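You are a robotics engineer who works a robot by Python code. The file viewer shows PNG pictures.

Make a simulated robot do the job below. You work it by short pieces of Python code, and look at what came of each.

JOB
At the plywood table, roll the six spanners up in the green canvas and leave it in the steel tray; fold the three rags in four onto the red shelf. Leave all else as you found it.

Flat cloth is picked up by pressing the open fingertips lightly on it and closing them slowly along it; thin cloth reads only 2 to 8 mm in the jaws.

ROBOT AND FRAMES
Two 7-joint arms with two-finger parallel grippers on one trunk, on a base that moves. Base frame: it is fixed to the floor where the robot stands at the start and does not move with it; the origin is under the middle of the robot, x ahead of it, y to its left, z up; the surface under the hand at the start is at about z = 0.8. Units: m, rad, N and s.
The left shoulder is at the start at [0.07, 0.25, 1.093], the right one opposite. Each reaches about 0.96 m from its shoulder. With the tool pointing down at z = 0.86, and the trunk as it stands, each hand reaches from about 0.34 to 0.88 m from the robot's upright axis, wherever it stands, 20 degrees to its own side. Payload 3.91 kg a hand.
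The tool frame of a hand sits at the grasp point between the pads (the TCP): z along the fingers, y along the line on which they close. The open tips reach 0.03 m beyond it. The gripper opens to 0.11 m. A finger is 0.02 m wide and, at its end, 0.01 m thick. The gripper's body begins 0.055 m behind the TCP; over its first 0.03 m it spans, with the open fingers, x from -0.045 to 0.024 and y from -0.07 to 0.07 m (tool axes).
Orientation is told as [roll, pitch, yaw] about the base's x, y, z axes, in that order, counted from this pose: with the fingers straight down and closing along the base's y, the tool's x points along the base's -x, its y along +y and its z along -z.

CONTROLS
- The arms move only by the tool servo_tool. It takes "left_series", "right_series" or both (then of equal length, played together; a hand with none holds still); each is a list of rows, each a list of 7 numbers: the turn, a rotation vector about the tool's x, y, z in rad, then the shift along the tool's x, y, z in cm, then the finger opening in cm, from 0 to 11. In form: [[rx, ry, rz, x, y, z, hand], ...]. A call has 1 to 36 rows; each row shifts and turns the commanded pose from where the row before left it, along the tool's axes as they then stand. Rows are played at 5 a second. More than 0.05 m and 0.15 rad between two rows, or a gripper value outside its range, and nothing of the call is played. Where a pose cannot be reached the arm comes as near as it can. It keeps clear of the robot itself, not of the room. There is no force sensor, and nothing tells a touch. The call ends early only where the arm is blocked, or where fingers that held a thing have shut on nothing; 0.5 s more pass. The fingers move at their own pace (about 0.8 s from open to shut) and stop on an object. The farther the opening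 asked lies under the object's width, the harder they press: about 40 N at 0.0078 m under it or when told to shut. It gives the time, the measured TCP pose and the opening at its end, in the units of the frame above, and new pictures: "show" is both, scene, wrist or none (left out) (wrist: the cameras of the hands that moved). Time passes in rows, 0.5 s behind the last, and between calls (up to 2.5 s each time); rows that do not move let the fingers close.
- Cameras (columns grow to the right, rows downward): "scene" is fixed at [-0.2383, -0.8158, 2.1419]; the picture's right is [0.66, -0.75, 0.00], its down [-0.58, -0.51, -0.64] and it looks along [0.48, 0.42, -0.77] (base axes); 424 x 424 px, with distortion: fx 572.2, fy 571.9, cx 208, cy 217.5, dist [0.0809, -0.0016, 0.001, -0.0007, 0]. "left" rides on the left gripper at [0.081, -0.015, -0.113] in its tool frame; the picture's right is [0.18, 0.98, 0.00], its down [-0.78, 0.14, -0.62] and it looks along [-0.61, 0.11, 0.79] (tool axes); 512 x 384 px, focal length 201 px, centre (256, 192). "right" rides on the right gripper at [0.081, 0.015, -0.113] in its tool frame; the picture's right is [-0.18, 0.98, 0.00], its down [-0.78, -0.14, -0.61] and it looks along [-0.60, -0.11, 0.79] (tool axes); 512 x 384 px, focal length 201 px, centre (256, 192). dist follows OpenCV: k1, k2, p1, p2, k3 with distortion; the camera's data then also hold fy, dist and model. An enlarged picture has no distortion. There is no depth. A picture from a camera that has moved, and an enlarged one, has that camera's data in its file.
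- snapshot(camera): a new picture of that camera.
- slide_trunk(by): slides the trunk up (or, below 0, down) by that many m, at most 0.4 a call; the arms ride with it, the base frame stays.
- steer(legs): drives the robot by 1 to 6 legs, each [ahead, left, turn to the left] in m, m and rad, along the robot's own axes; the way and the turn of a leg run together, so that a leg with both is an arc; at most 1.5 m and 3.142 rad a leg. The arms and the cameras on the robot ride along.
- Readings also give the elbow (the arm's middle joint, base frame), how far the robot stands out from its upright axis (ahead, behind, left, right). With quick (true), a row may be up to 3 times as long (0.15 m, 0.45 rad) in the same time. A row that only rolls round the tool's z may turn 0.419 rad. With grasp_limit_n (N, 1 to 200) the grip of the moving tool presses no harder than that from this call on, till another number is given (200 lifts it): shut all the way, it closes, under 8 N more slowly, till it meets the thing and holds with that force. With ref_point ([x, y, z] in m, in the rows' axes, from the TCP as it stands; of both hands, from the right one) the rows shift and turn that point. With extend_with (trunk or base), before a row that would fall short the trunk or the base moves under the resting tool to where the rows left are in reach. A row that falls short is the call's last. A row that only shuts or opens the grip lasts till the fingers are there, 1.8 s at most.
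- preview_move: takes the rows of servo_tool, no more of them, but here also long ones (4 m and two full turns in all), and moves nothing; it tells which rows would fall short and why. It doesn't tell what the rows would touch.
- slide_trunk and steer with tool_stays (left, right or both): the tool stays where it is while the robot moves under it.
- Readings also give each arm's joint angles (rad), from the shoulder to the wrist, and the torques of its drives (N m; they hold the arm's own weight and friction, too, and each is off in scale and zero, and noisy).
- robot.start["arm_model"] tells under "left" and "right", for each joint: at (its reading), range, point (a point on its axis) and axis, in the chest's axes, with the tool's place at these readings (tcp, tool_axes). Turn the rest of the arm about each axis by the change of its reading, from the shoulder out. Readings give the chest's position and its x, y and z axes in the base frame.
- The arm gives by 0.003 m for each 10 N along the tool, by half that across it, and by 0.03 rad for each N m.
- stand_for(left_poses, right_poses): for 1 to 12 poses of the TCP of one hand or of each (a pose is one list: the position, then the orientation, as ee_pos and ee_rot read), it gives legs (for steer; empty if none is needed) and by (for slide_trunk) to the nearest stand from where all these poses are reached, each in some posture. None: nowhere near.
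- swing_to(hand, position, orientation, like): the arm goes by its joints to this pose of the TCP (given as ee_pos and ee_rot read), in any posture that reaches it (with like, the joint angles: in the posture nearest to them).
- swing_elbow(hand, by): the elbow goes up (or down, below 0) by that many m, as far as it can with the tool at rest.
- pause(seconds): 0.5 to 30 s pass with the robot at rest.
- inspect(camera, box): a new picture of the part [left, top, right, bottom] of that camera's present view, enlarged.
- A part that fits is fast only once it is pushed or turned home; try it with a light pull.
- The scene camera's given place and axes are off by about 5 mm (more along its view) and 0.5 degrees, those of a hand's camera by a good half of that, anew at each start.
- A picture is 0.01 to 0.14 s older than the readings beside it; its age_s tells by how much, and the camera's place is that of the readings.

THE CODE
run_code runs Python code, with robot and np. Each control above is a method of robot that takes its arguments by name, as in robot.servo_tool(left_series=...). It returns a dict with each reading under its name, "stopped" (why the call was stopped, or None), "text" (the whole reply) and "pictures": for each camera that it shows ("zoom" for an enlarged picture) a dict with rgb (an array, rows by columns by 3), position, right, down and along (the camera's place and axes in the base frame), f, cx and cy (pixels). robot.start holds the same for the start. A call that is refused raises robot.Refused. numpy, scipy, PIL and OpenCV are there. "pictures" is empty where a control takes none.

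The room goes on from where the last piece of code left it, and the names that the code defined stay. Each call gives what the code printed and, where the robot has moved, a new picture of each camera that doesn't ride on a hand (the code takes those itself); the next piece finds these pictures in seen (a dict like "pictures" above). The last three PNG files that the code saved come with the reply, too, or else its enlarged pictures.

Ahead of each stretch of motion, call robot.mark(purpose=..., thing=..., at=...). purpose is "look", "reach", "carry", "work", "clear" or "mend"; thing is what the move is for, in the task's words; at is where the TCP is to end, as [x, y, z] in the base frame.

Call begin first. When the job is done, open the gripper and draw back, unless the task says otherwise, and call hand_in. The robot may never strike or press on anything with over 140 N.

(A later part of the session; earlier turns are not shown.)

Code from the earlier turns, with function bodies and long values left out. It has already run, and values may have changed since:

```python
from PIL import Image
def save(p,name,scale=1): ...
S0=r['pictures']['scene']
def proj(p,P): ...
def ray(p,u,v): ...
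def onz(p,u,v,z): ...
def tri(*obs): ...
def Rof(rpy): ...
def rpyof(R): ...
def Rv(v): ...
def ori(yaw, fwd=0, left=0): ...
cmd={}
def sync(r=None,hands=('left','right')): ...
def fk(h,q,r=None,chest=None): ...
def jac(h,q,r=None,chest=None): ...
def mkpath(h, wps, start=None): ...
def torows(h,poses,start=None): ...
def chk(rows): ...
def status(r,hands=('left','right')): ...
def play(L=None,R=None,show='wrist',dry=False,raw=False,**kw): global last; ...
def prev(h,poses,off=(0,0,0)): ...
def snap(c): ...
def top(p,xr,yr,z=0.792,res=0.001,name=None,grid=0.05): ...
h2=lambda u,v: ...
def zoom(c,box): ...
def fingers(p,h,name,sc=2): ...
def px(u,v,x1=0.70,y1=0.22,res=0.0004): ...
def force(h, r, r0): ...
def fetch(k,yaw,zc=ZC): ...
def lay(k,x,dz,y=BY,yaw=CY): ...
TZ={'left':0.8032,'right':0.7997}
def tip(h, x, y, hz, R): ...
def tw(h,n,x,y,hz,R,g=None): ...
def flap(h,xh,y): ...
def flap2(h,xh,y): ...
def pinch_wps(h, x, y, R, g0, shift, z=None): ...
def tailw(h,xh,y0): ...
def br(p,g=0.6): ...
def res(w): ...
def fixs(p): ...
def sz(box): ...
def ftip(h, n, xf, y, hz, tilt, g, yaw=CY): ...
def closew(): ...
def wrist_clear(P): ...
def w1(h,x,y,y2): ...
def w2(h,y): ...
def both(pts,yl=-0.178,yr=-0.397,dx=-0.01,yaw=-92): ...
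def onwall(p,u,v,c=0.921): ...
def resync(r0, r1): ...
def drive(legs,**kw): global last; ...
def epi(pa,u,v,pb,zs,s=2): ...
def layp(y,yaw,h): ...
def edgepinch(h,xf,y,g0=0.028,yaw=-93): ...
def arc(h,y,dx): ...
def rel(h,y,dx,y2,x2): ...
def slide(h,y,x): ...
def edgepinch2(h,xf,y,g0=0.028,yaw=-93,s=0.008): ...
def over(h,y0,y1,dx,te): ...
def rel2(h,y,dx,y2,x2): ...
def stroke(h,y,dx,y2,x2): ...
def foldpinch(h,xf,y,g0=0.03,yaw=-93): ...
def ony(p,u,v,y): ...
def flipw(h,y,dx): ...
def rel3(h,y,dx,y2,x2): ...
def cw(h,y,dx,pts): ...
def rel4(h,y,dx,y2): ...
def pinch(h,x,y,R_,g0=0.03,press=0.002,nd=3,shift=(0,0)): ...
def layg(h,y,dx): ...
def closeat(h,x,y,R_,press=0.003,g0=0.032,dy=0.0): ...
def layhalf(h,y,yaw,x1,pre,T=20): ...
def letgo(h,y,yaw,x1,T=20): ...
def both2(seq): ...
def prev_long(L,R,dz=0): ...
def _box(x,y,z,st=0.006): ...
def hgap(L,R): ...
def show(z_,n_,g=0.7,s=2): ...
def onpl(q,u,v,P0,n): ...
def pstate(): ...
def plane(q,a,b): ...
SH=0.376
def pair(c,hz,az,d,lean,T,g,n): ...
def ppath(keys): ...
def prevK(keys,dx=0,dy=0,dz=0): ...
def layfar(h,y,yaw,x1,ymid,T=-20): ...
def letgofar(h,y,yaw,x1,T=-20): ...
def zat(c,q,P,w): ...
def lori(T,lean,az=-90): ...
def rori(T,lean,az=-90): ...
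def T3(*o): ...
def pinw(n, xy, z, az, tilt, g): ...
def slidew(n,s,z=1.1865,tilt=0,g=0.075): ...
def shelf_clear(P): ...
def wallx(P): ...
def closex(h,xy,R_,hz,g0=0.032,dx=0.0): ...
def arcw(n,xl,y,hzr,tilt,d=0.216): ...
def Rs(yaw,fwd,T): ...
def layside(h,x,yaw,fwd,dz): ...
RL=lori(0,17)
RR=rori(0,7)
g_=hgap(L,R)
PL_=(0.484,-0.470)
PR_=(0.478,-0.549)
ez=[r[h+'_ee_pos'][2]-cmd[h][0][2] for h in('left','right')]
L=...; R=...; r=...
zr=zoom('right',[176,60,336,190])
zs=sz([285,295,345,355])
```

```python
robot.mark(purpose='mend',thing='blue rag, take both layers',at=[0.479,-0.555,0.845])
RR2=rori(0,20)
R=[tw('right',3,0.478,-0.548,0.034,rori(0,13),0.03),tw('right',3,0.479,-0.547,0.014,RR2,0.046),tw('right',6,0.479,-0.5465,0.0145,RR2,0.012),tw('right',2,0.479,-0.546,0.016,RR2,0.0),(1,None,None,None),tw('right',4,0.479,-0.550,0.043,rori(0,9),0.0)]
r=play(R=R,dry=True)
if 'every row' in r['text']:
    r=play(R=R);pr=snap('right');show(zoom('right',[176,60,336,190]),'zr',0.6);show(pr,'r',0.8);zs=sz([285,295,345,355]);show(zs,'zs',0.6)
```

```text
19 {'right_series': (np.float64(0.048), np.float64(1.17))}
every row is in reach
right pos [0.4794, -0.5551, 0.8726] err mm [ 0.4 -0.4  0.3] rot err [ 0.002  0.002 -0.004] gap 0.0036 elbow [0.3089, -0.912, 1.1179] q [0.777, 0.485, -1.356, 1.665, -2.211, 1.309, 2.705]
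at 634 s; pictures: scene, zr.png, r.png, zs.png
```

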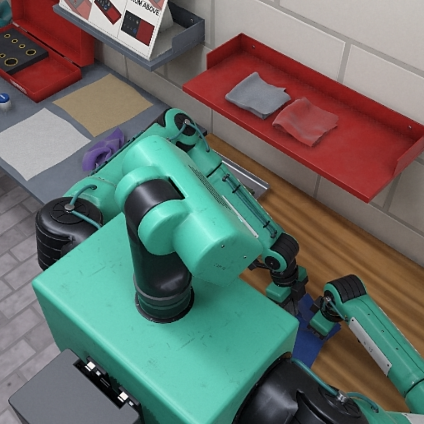

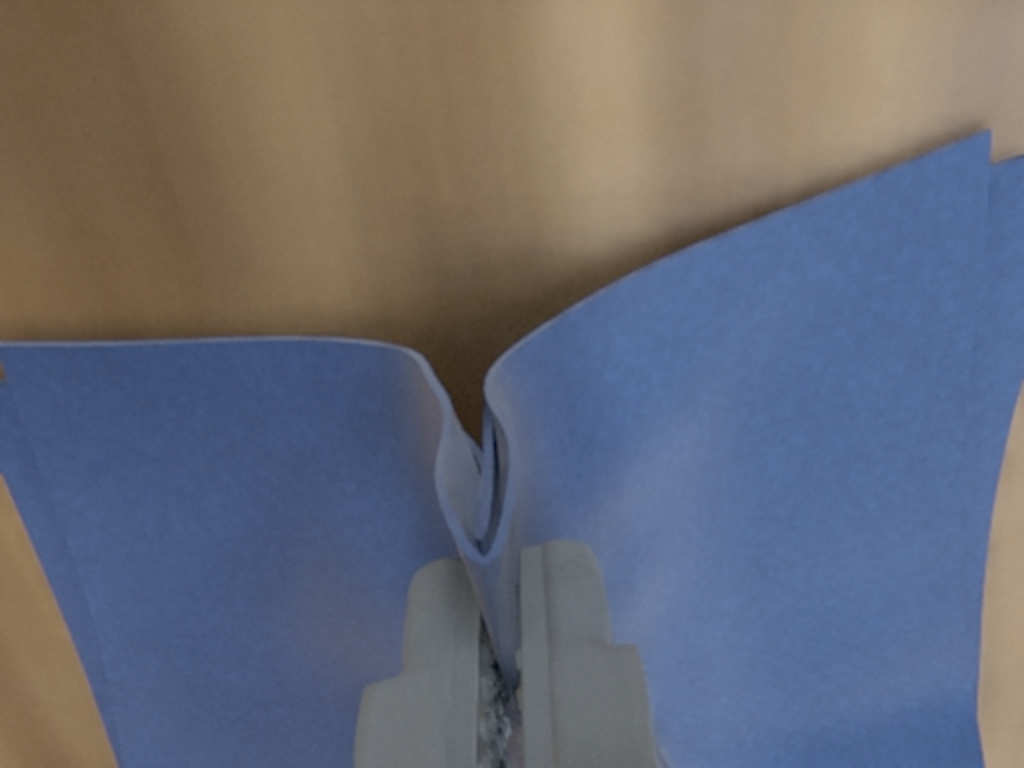

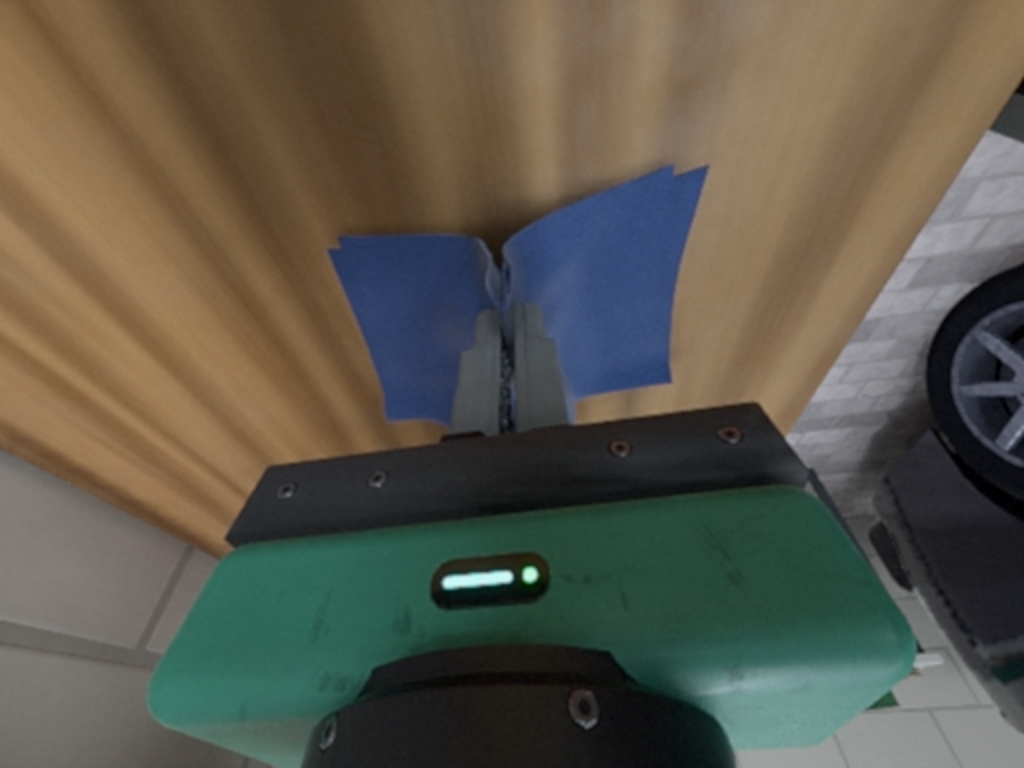

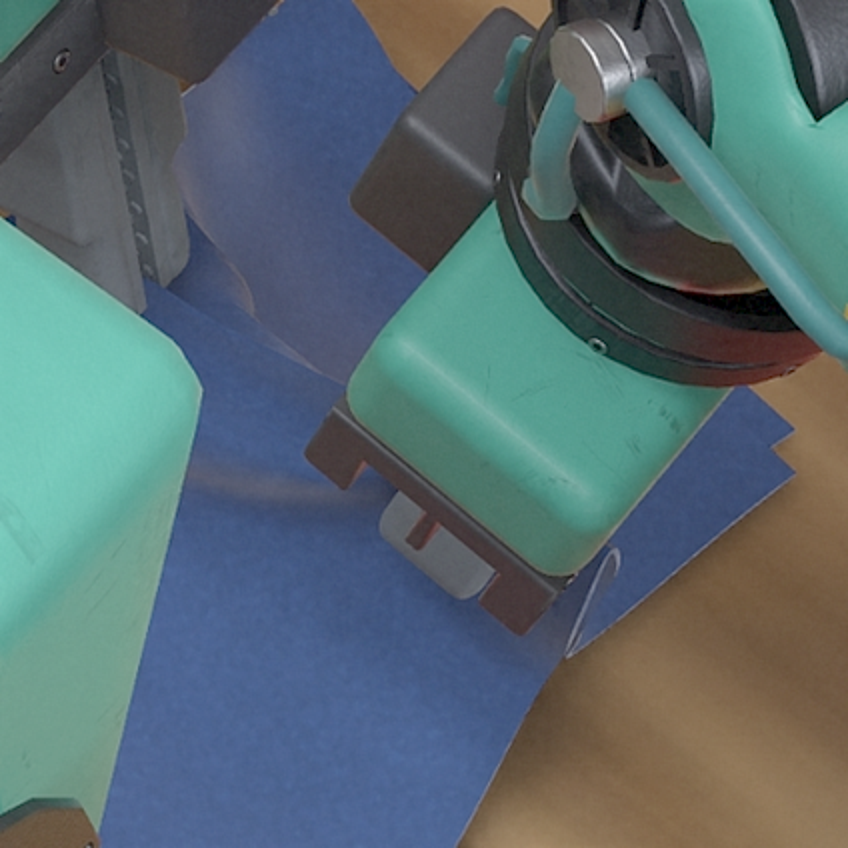

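```python
cx_,cy_,hz_,d_=pstate();print(pstate())
YS=-0.415;LN=(17,9)
robot.mark(purpose='carry',thing='blue rag to the red shelf',at=[0.83,YS,1.345])
K=[(0,cx_,cy_,hz_,-93.6,d_,LN,0,0),(4,0.482,-0.508,0.135,-93,0.079,LN,2,0),(6,0.505,-0.48,0.35,-93,0.079,LN,20,0),(5,0.555,-0.455,0.505,-93,0.079,LN,34,0),(4,0.685,-0.432,0.545,-94,0.079,LN,44,0),(7,0.85,YS,SH+0.145,-94,0.079,LN,50,0)]
L,R=ppath(K)
R=[(w[0],w[1]+np.array([0,0,-0.002-0.006*min(1,(i+1)/4)]),w[2],w[3]) for i,w in enumerate(R)]
print([(round(w[1][0]+0.03*w[2][0,2],3),round(w[1][2]+0.03*w[2][2,2]-0.118,3)) for w in L[12:20]])
print(min(hgap(L,R)),shelf_clear(mkpath('left',L)).min(),shelf_clear(mkpath('right',R)).min())
r=play(L=L,R=R,dry=True)
if 'every row' in r['text']:
    r=play(L=L,R=R);pl=snap('left');pr=snap('right');show(pl,'l',0.8);show(pr,'r',0.8)
```

```text
(np.float64(0.4815), np.float64(-0.51025), np.float64(0.04400000000000004), np.float64(0.07965707752610568))
[(np.float64(0.531), np.float64(1.141)), (np.float64(0.543), np.float64(1.17)), (np.float64(0.557), np.float64(1.19)), (np.float64(0.581), np.float64(1.205)), (np.float64(0.616), np.float64(1.218)), (np.float64(0.655), np.float64(1.227)), (np.float64(0.688), np.float64(1.23)), (np.float64(0.715), np.float64(1.23))]
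0.023 0.074 0.063
26 {'left_series': (np.float64(0.061), np.float64(3.9)), 'right_series': (np.float64(0.061), np.float64(3.9))}
every row is in reach
left pos [0.8329, -0.3652, 1.3415] err mm [ 1.5  0.1 -1.1] rot err [-0.001  0.005 -0.006] gap 0.0027 elbow [0.4011, -0.0701, 1.476] q [1.873, 0.494, -1.861, 1.257, 1.522, -0.658, -0.888]
right pos [0.8251, -0.4575, 1.3321] err mm [0.8 0.  0.4] rot err [-0.002  0.005  0.004] gap 0.0036 elbow [0.4511, -0.7539, 1.3452] q [1.478, 0.072, -1.143, 1.091, -2.489, 1.264, 2.506]
at 641 s; pictures: scene, l.png, r.png
```

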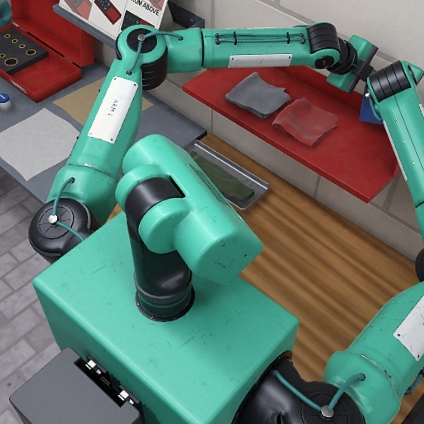

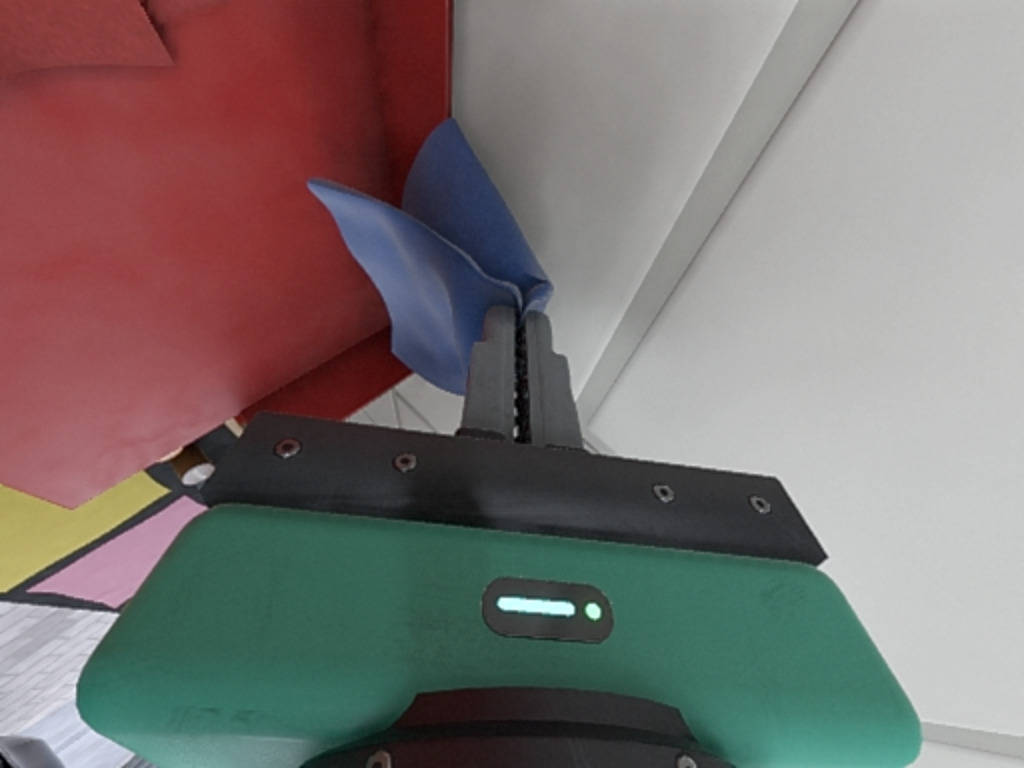

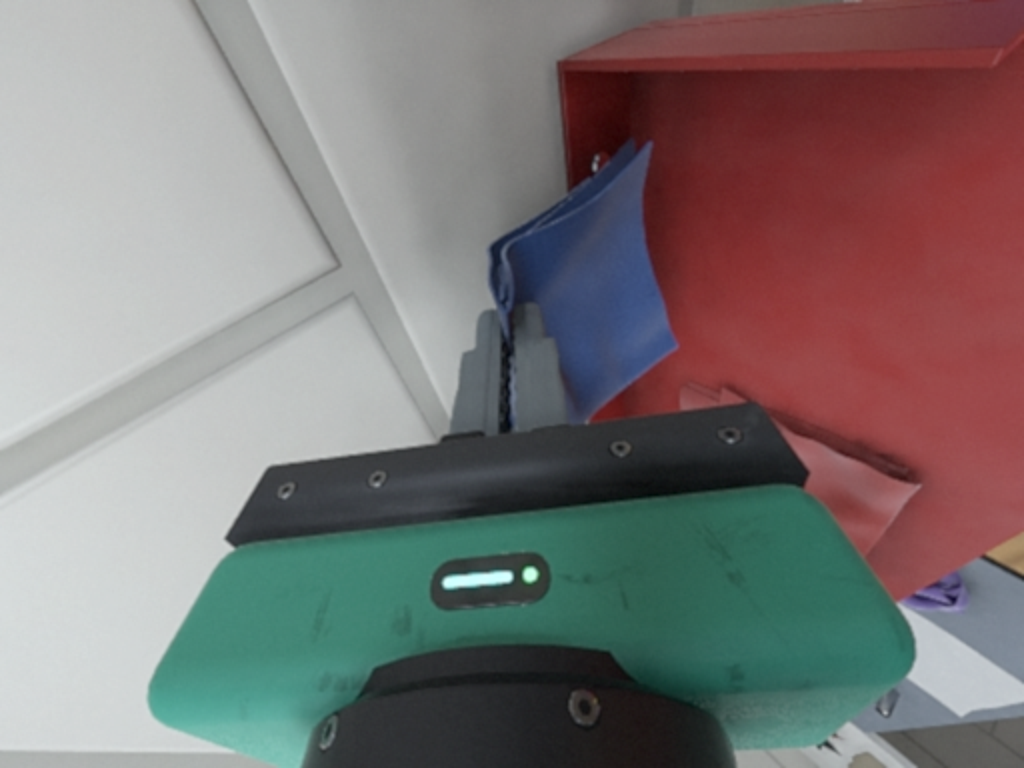

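```python
print(T3((pl,308,183),(pr,677,346)),T3((pl,392,350),(pr,652,142)))
robot.mark(purpose='carry',thing='blue rag onto the red shelf',at=[0.683,YS,1.21])
K=[(0,0.85,YS,SH+0.145,-94,0.079,LN,50,0),(3,0.842,YS,SH+0.122,-94,0.079,LN,50,0),(3,0.797,YS,SH+0.102,-94,0.079,LN,48,0),(5,0.728,YS,SH+0.037,-94,0.079,LN,43,0),(3,0.699,YS,SH+0.016,-94,0.079,LN,40,0)]
L,R=ppath(K);n=len(R)
R=[(w[0],w[1]+0.008*np.array([np.sin(np.pi/2*(i+1)/n),0,-np.cos(np.pi/2*(i+1)/n)]),w[2],w[3]) for i,w in enumerate(R)]
r=play(L=L,R=R,dry=True)
```

```text
(array([ 0.8392, -0.3703,  1.2039]), array([0.0007, 0.0007])) (array([ 0.8497, -0.4916,  1.2227]), array([0.0032, 0.0032]))
14 {'left_series': (np.float64(0.017), np.float64(2.02)), 'right_series': (np.float64(0.017), np.float64(1.93))}
every row is in reach
at 641 s; pictures: scene
```

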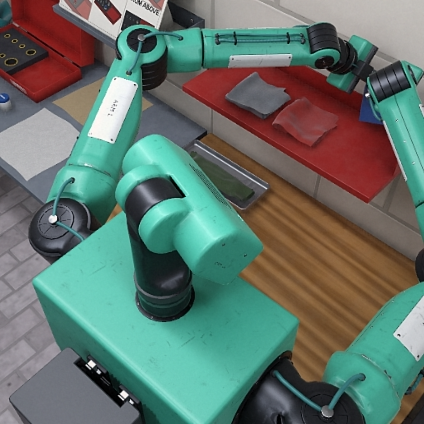

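```python
r=play(L=L,R=R)
print(r['left_finger_gap'],r['right_finger_gap'])
if not r['stopped']:
    robot.mark(purpose='clear',thing='blue rag on the red shelf',at=[0.63,YS,1.28])
    K=[(0,0.699,YS,SH+0.016,-94,0.079,LN,40,0),(3,0.696,YS,SH+0.023,-94,0.08,LN,40,0.022),(4,0.672,YS,SH+0.056,-93,0.088,LN,37,0.03),(4,0.64,YS,SH+0.09,-91,0.15,(12,7),33,0.04)]
    L,R=ppath(K);R=[(w[0],w[1]+np.array([0.008,0,0]),w[2],w[3]) for w in R]
    r=play(L=L,R=R,dry=True)
    if 'every row' in r['text']:
        r=play(L=L,R=R);pl=snap('left');pr=snap('right')
        zl=zat('left',pl,[0.765,-0.425,1.185],75);zr=zat('right',pr,[0.765,-0.425,1.185],75);zs=sz([315,110,405,200])
        show(zl,'zl',0.7);show(zr,'zr',0.7);show(zs,'zs',0.8)
```

```text
left pos [0.6847, -0.3653, 1.2169] err mm [ 0.7  0.3 -0.3] rot err [-0.003  0.004 -0.008] gap 0.0027 elbow [0.3659, -0.0051, 1.4541] q [1.848, 0.682, -1.981, 1.777, 1.194, -0.695, -0.41]
right pos [0.6842, -0.4576, 1.2143] err mm [-0.7  0.2 -0.1] rot err [-0.005 -0.001  0.   ] gap 0.0036 elbow [0.4301, -0.8139, 1.262] q [1.265, 0.223, -1.206, 1.59, -2.503, 1.496, 2.775]
0.0027 0.0036
11 {'left_series': (np.float64(0.041), np.float64(1.6)), 'right_series': (np.float64(0.021), np.float64(1.59))}
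every row is in reach
left pos [0.6261, -0.3323, 1.2934] err mm [ 0.7  1.2 -0.4] rot err [ 0.001  0.003 -0.006] gap 0.0401 elbow [0.326, 0.018, 1.51] q [2.063, 0.757, -1.984, 1.918, 1.431, -0.949, -0.412]
right pos [0.6293, -0.4934, 1.2913] err mm [-1.1 -0.   0.6] rot err [-0.002 -0.002 -0.002] gap 0.0405 elbow [0.433, -0.8422, 1.2998] q [1.356, 0.293, -1.1, 1.747, -2.265, 1.721, 2.761]
at 648 s; pictures: scene, zl.png, zr.png, zs.png
```

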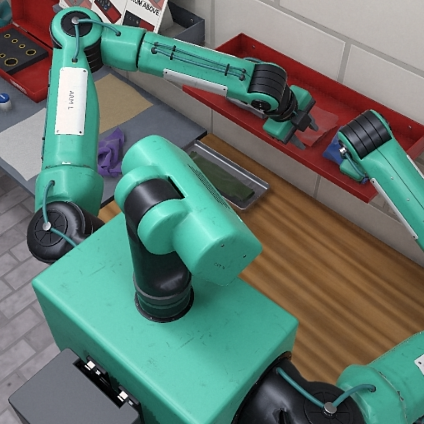

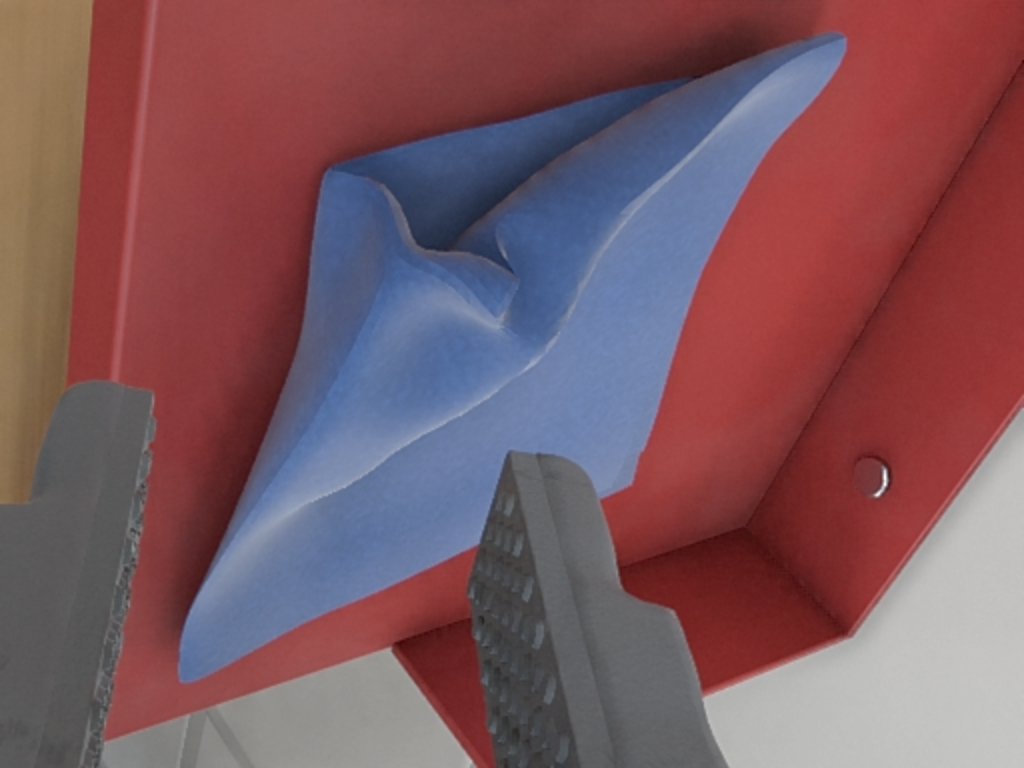

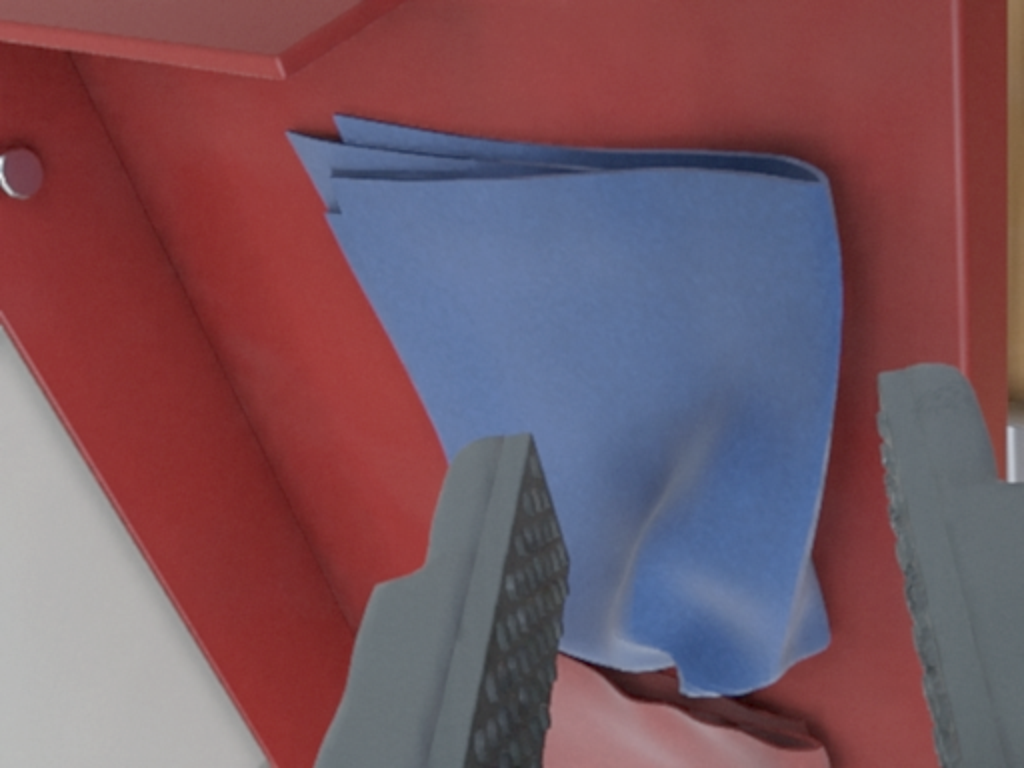

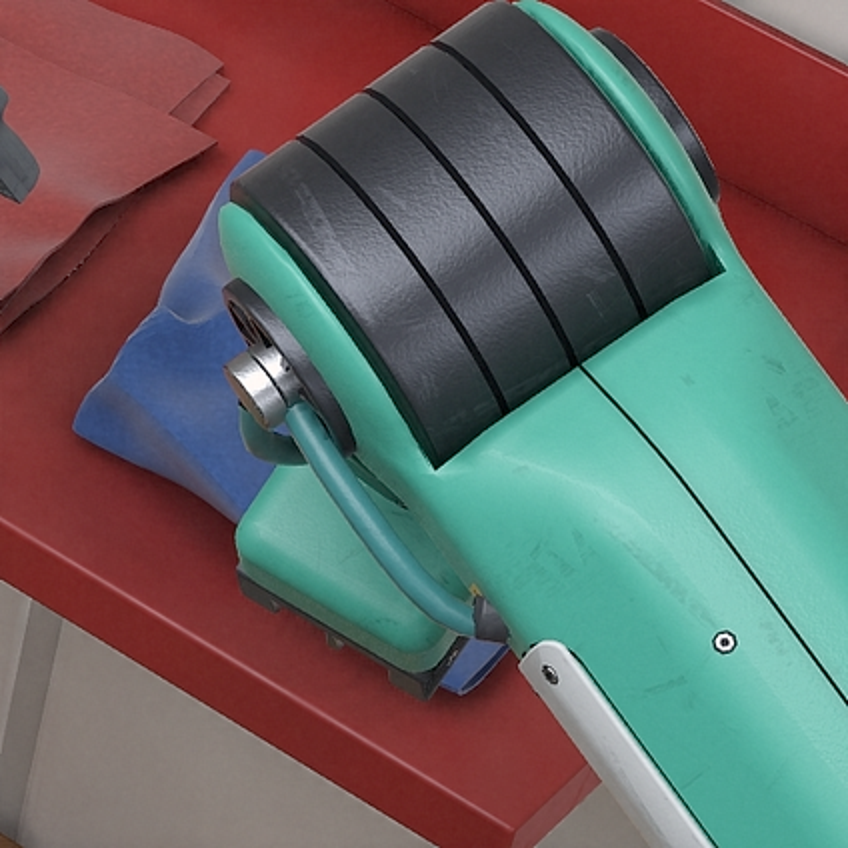

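```python
print('peak',T3((zl,517,280),(zr,685,693),(zs,160,305)),T3((zl,540,352),(zr,620,645),(zs,190,322)))
print('centre',T3((zl,328,170),(zr,829,645),(zs,75,428)))
print('far left',T3((zl,843,40),(zs,252,151)))
print('front right',T3((zl,185,680),(zr,826,182)))
top(zr,(0.65,0.90),(-0.53,-0.30),z=1.181,res=0.0004,name='tr.png')
```

```text
peak (array([ 0.7213, -0.3657,  1.2121]), array([0.0028, 0.0049, 0.0021])) (array([ 0.7276, -0.3785,  1.2147]), array([0.0051, 0.0039, 0.0063]))
centre (array([ 0.7004, -0.3599,  1.1806]), array([0.0018, 0.0039, 0.0022]))
far left (array([ 0.8097, -0.3414,  1.1952]), array([0.0008, 0.0008]))
front right (array([ 0.6767, -0.4839,  1.19  ]), array([0.0037, 0.0037]))
at 648 s; pictures: tr.png
```

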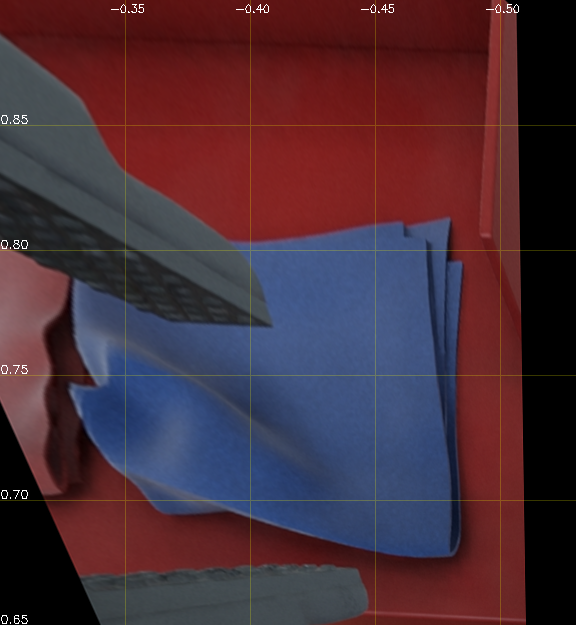

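```python
robot.mark(purpose='work',thing='blue rag, pat the fold flat',at=[0.735,-0.376,1.218])
RP=lori(12,8,-92);H=lambda z:z-TZ['left']
L=[tw('left',5,0.715,-0.376,H(1.235),RP,0.0),tw('left',2,0.723,-0.377,H(1.213),RP,0.0),tw('left',3,0.737,-0.377,H(1.196),RP,0.0),tw('left',2,0.741,-0.377,H(1.1875),RP,0.0),tw('left',2,0.741,-0.377,H(1.187),RP,0.0),tw('left',4,0.728,-0.368,H(1.245),lori(16,8,-92),0.012)]
R=[(1,None,None,None)]
print(hgap(L,R))
r=play(L=L,dry=True)
if 'every row' in r['text'] and min(hgap(L,R))>0.015:
    r=play(L=L);pl=snap('left');pr=snap('right')
    zl=zat('left',pl,[0.755,-0.40,1.185],110);zr=zat('right',pr,[0.765,-0.415,1.185],75);zs=sz([305,100,395,190])
    show(zl,'zl',0.7);show(zr,'zr',0.7);show(zs,'zs',0.8)
```

```text
[0.067, 0.059, 0.053, 0.052, 0.051, 0.049, 0.047, 0.049, 0.052, 0.054, 0.055, 0.056, 0.056, 0.056, 0.055, 0.054, 0.054, 0.061]
18 {'left_series': (np.float64(0.074), np.float64(2.72))}
every row is in reach
left pos [0.7205, -0.3632, 1.2738] err mm [0.5 0.3 0.2] rot err [ 0.    -0.001 -0.001] gap 0.012 elbow [0.3989, -0.078, 1.4929] q [1.927, 0.471, -1.929, 1.368, 1.812, -1.159, -0.777]
at 652 s; pictures: scene, zl.png, zr.png, zs.png
```

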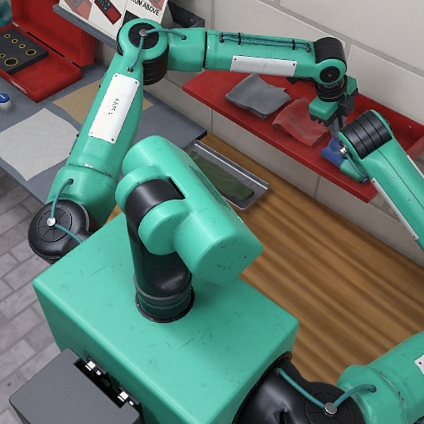

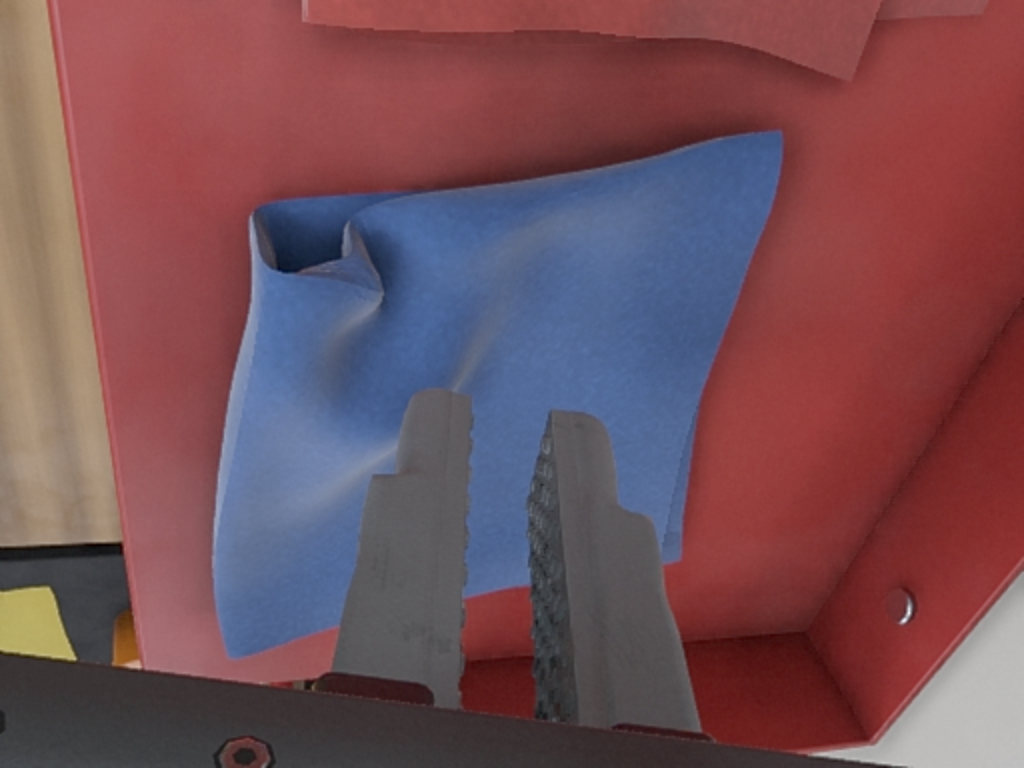

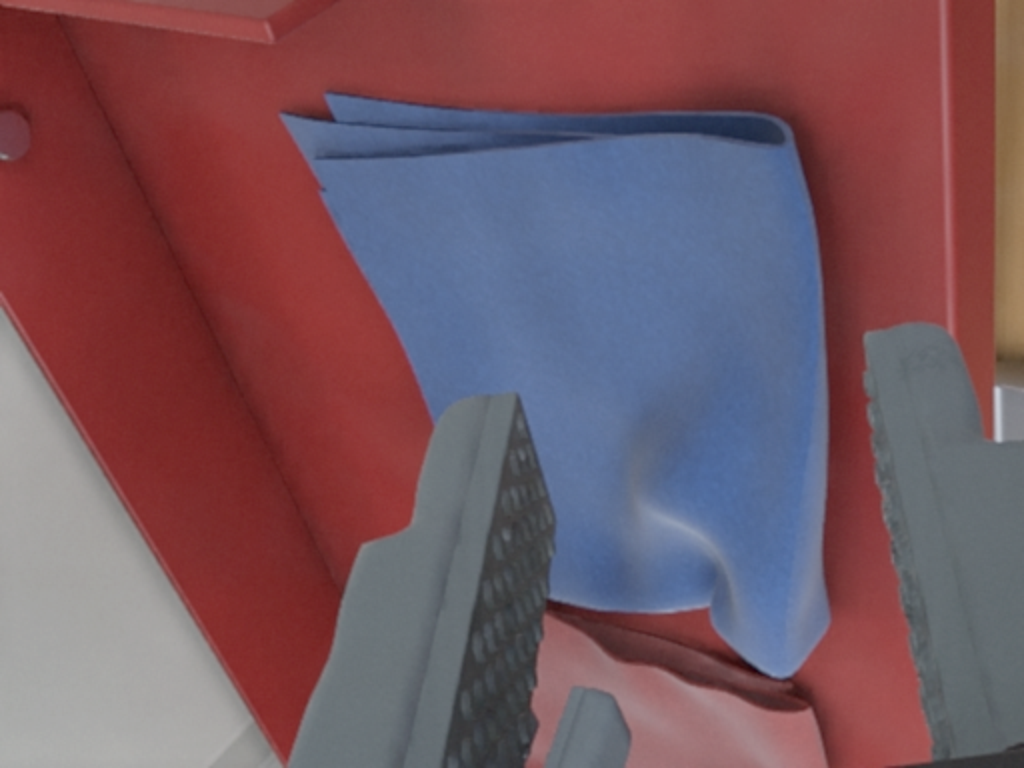

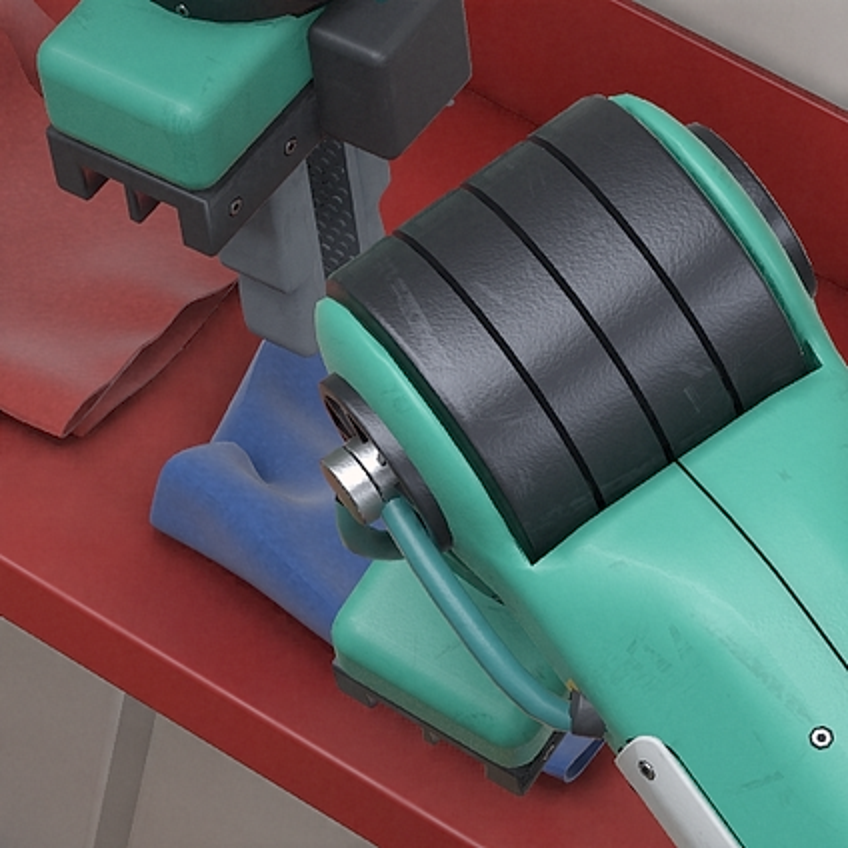

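```python
print('loop top',T3((zl,275,270),(zr,785,677),(zs,172,458)),T3((zl,380,295),(zr,715,625),(zs,235,445)))
print('centre',T3((zl,255,212),(zr,829,622),(zs,152,522)))
print('far left',onz(zl,781/2,132/2,1.19).round(3))
top(zl,(0.65,0.90),(-0.53,-0.30),z=1.185,res=0.0004,name='tl.png')
```

```text
loop top (array([ 0.6963, -0.3589,  1.2028]), array([0.0003, 0.0038, 0.004 ])) (array([ 0.7162, -0.3659,  1.199 ]), array([0.0007, 0.0035, 0.0029]))
centre (array([ 0.6947, -0.3581,  1.1823]), array([0.0006, 0.0028, 0.0032]))
far left [ 0.8   -0.335  1.19 ]
at 652 s; pictures: tl.png
```

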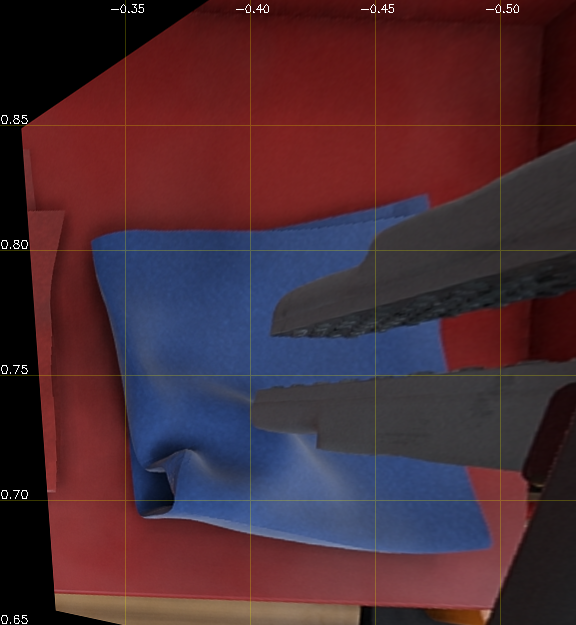

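```python
robot.mark(purpose='clear',thing='rags on the red shelf',at=[0.47,-0.47,1.24])
L=[tw('left',3,0.67,-0.355,SH+0.085,lori(18,8,-88),0.04),tw('left',7,0.47,-0.33,SH+0.04,lori(12,4,-75),0.08)]
R=[tw('right',3,0.60,-0.52,SH+0.09,rori(30,7,-86),0.055),tw('right',7,0.47,-0.64,SH+0.04,rori(15,4,-75),0.08)]
print(min(hgap(L,R)),shelf_clear(mkpath('left',L)).min(),shelf_clear(mkpath('right',R)).min())
r=play(L=L,R=R,dry=True)
if 'every row' in r['text']:
    r=play(L=L,R=R);pl=snap('left');pr=snap('right')
    zs=sz([210,40,410,240]);show(zs,'zs',0.85)
    top(zs,(0.62,0.94),(-0.55,0.05),z=1.184,res=0.0006,name='ts.png')
    pe=snap('scene');Image.fromarray(np.hstack([S0['rgb'],pe['rgb']])).resize((1696,848),Image.BICUBIC).save('c.png')
```

```text
0.073 0.029 0.059
10 {'left_series': (np.float64(0.039), np.float64(3.59)), 'right_series': (np.float64(0.045), np.float64(3.04))}
every row is in reach
left pos [0.4643, -0.3287, 1.2491] err mm [0.9 0.9 0.6] rot err [-0.002 -0.    -0.001] gap 0.08 elbow [0.3128, 0.0151, 1.5371] q [2.166, 0.745, -2.054, 2.22, 1.662, -1.216, 0.08]
right pos [0.4615, -0.644, 1.2444] err mm [-1.6  0.  -0.2] rot err [ 0.002 -0.004 -0.001] gap 0.0796 elbow [0.3419, -1.0029, 1.282] q [1.234, 0.749, -1.007, 2.244, -1.787, 1.799, 2.653]
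at 655 s; pictures: scene, zs.png, ts.png, c.png
```

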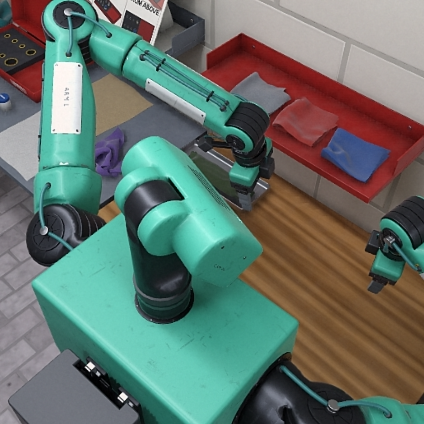

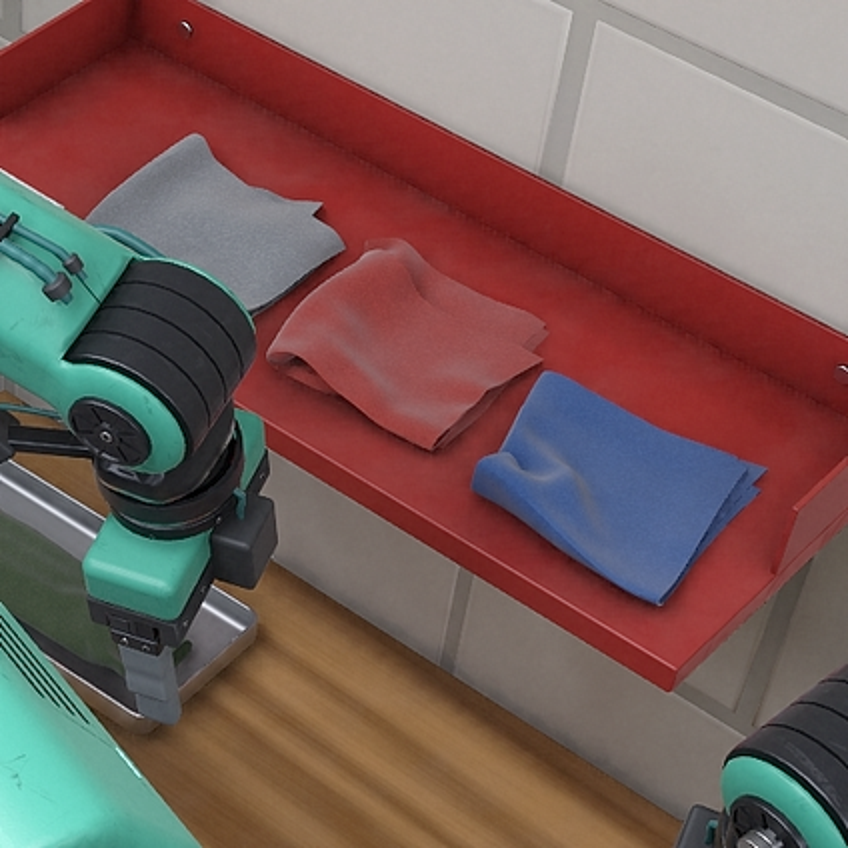

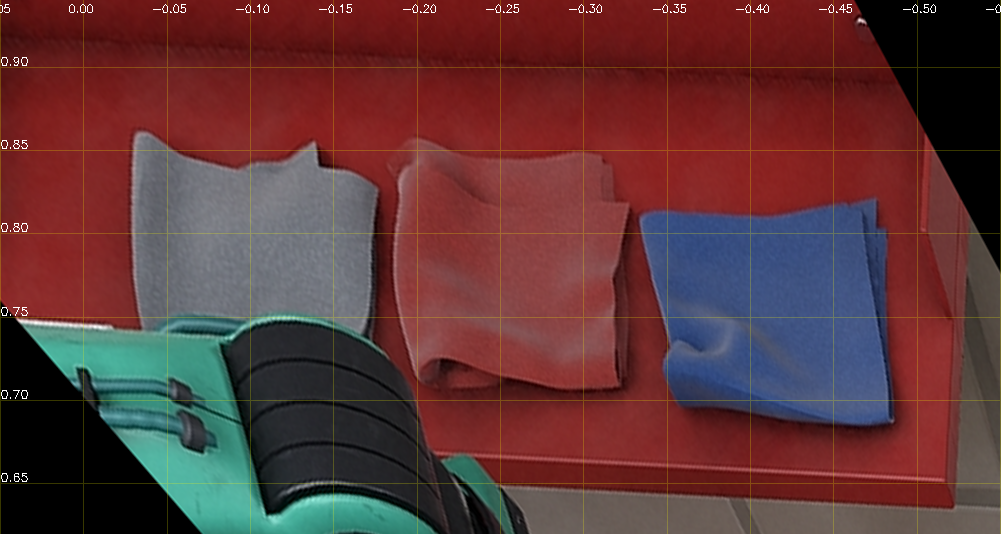

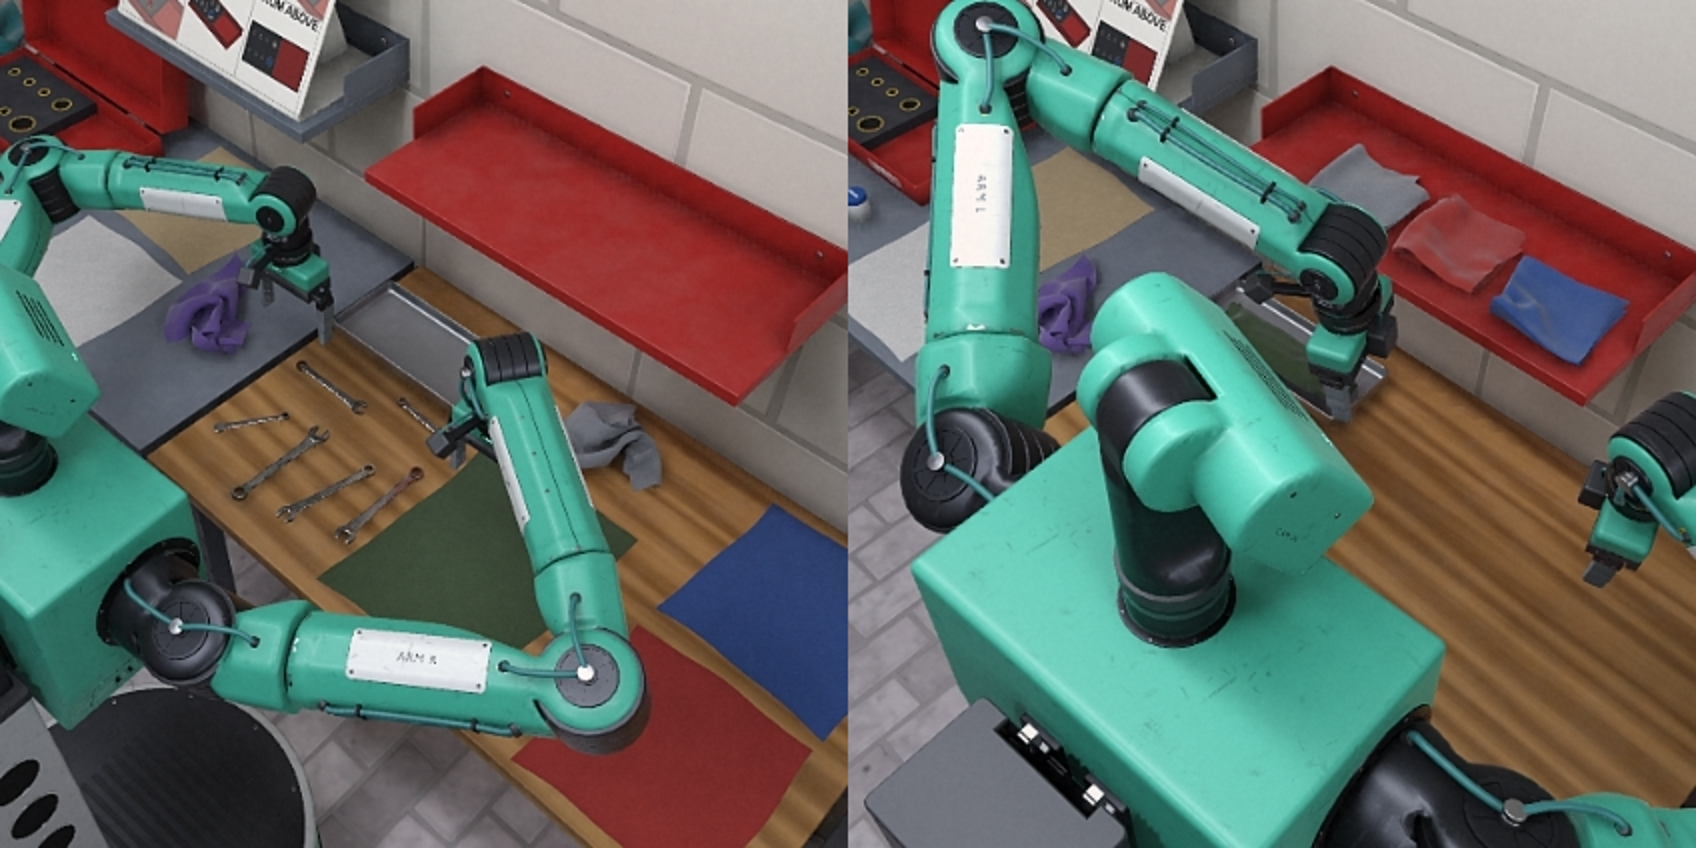

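```python
show(pl,'l',0.85);show(pr,'r',0.85)
print(proj(pr,np.array([0.765,0.02,0.82])),proj(pl,np.array([0.765,0.02,0.82])))
show(sz([165,135,275,225]),'z',0.8)
```

```text
[204.81856722 212.86533086] [436.4980153  -73.72855343]
at 655 s; pictures: l.png, r.png, z.png
```

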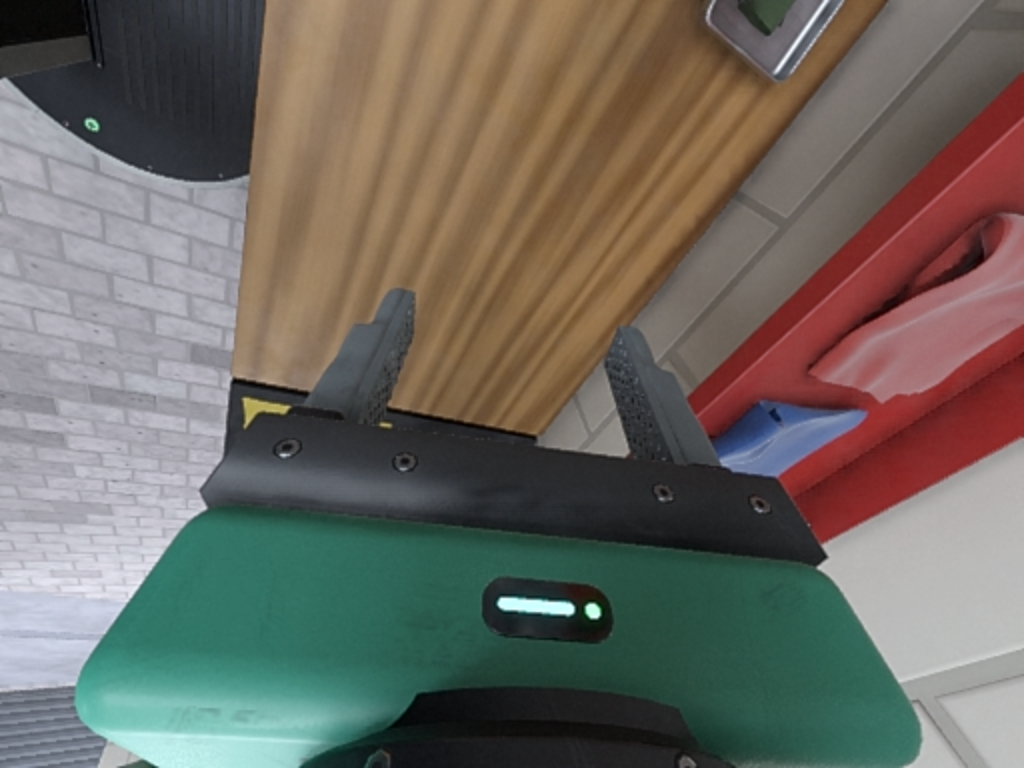

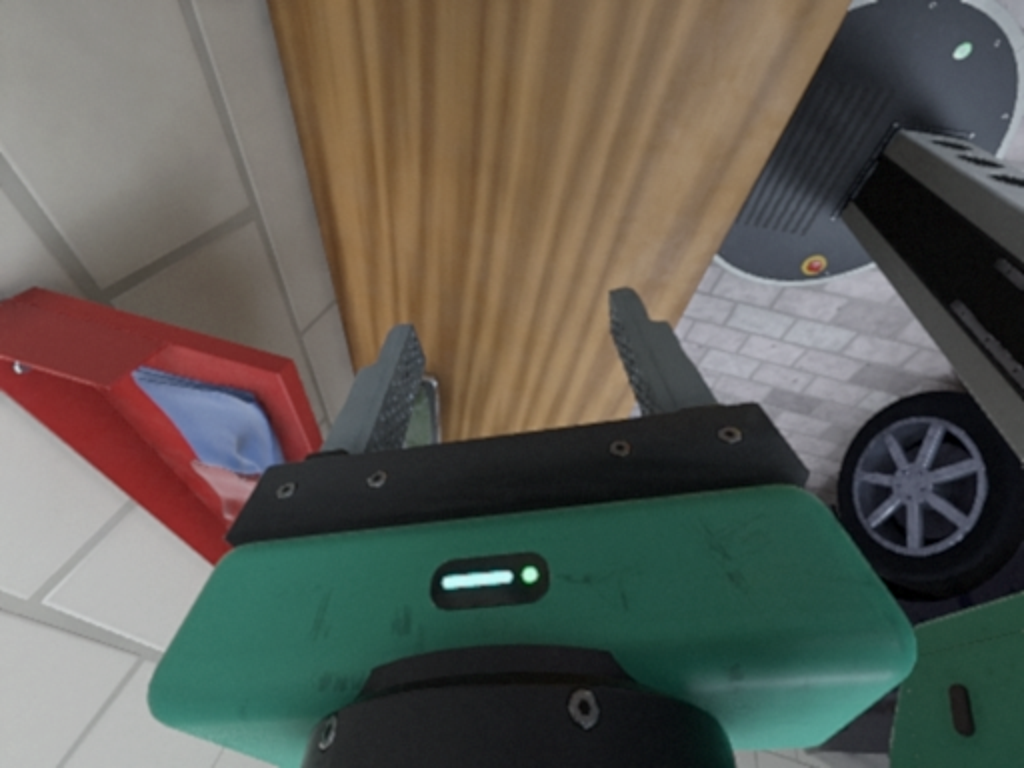

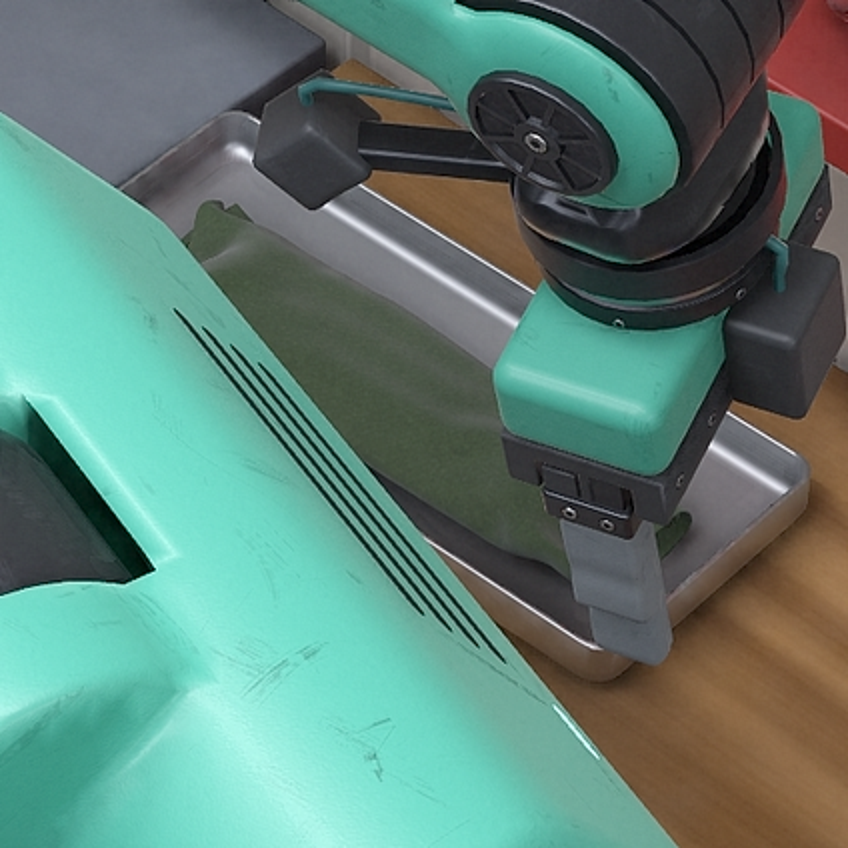

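Request:
hand_in()

```text
Handed in.
```

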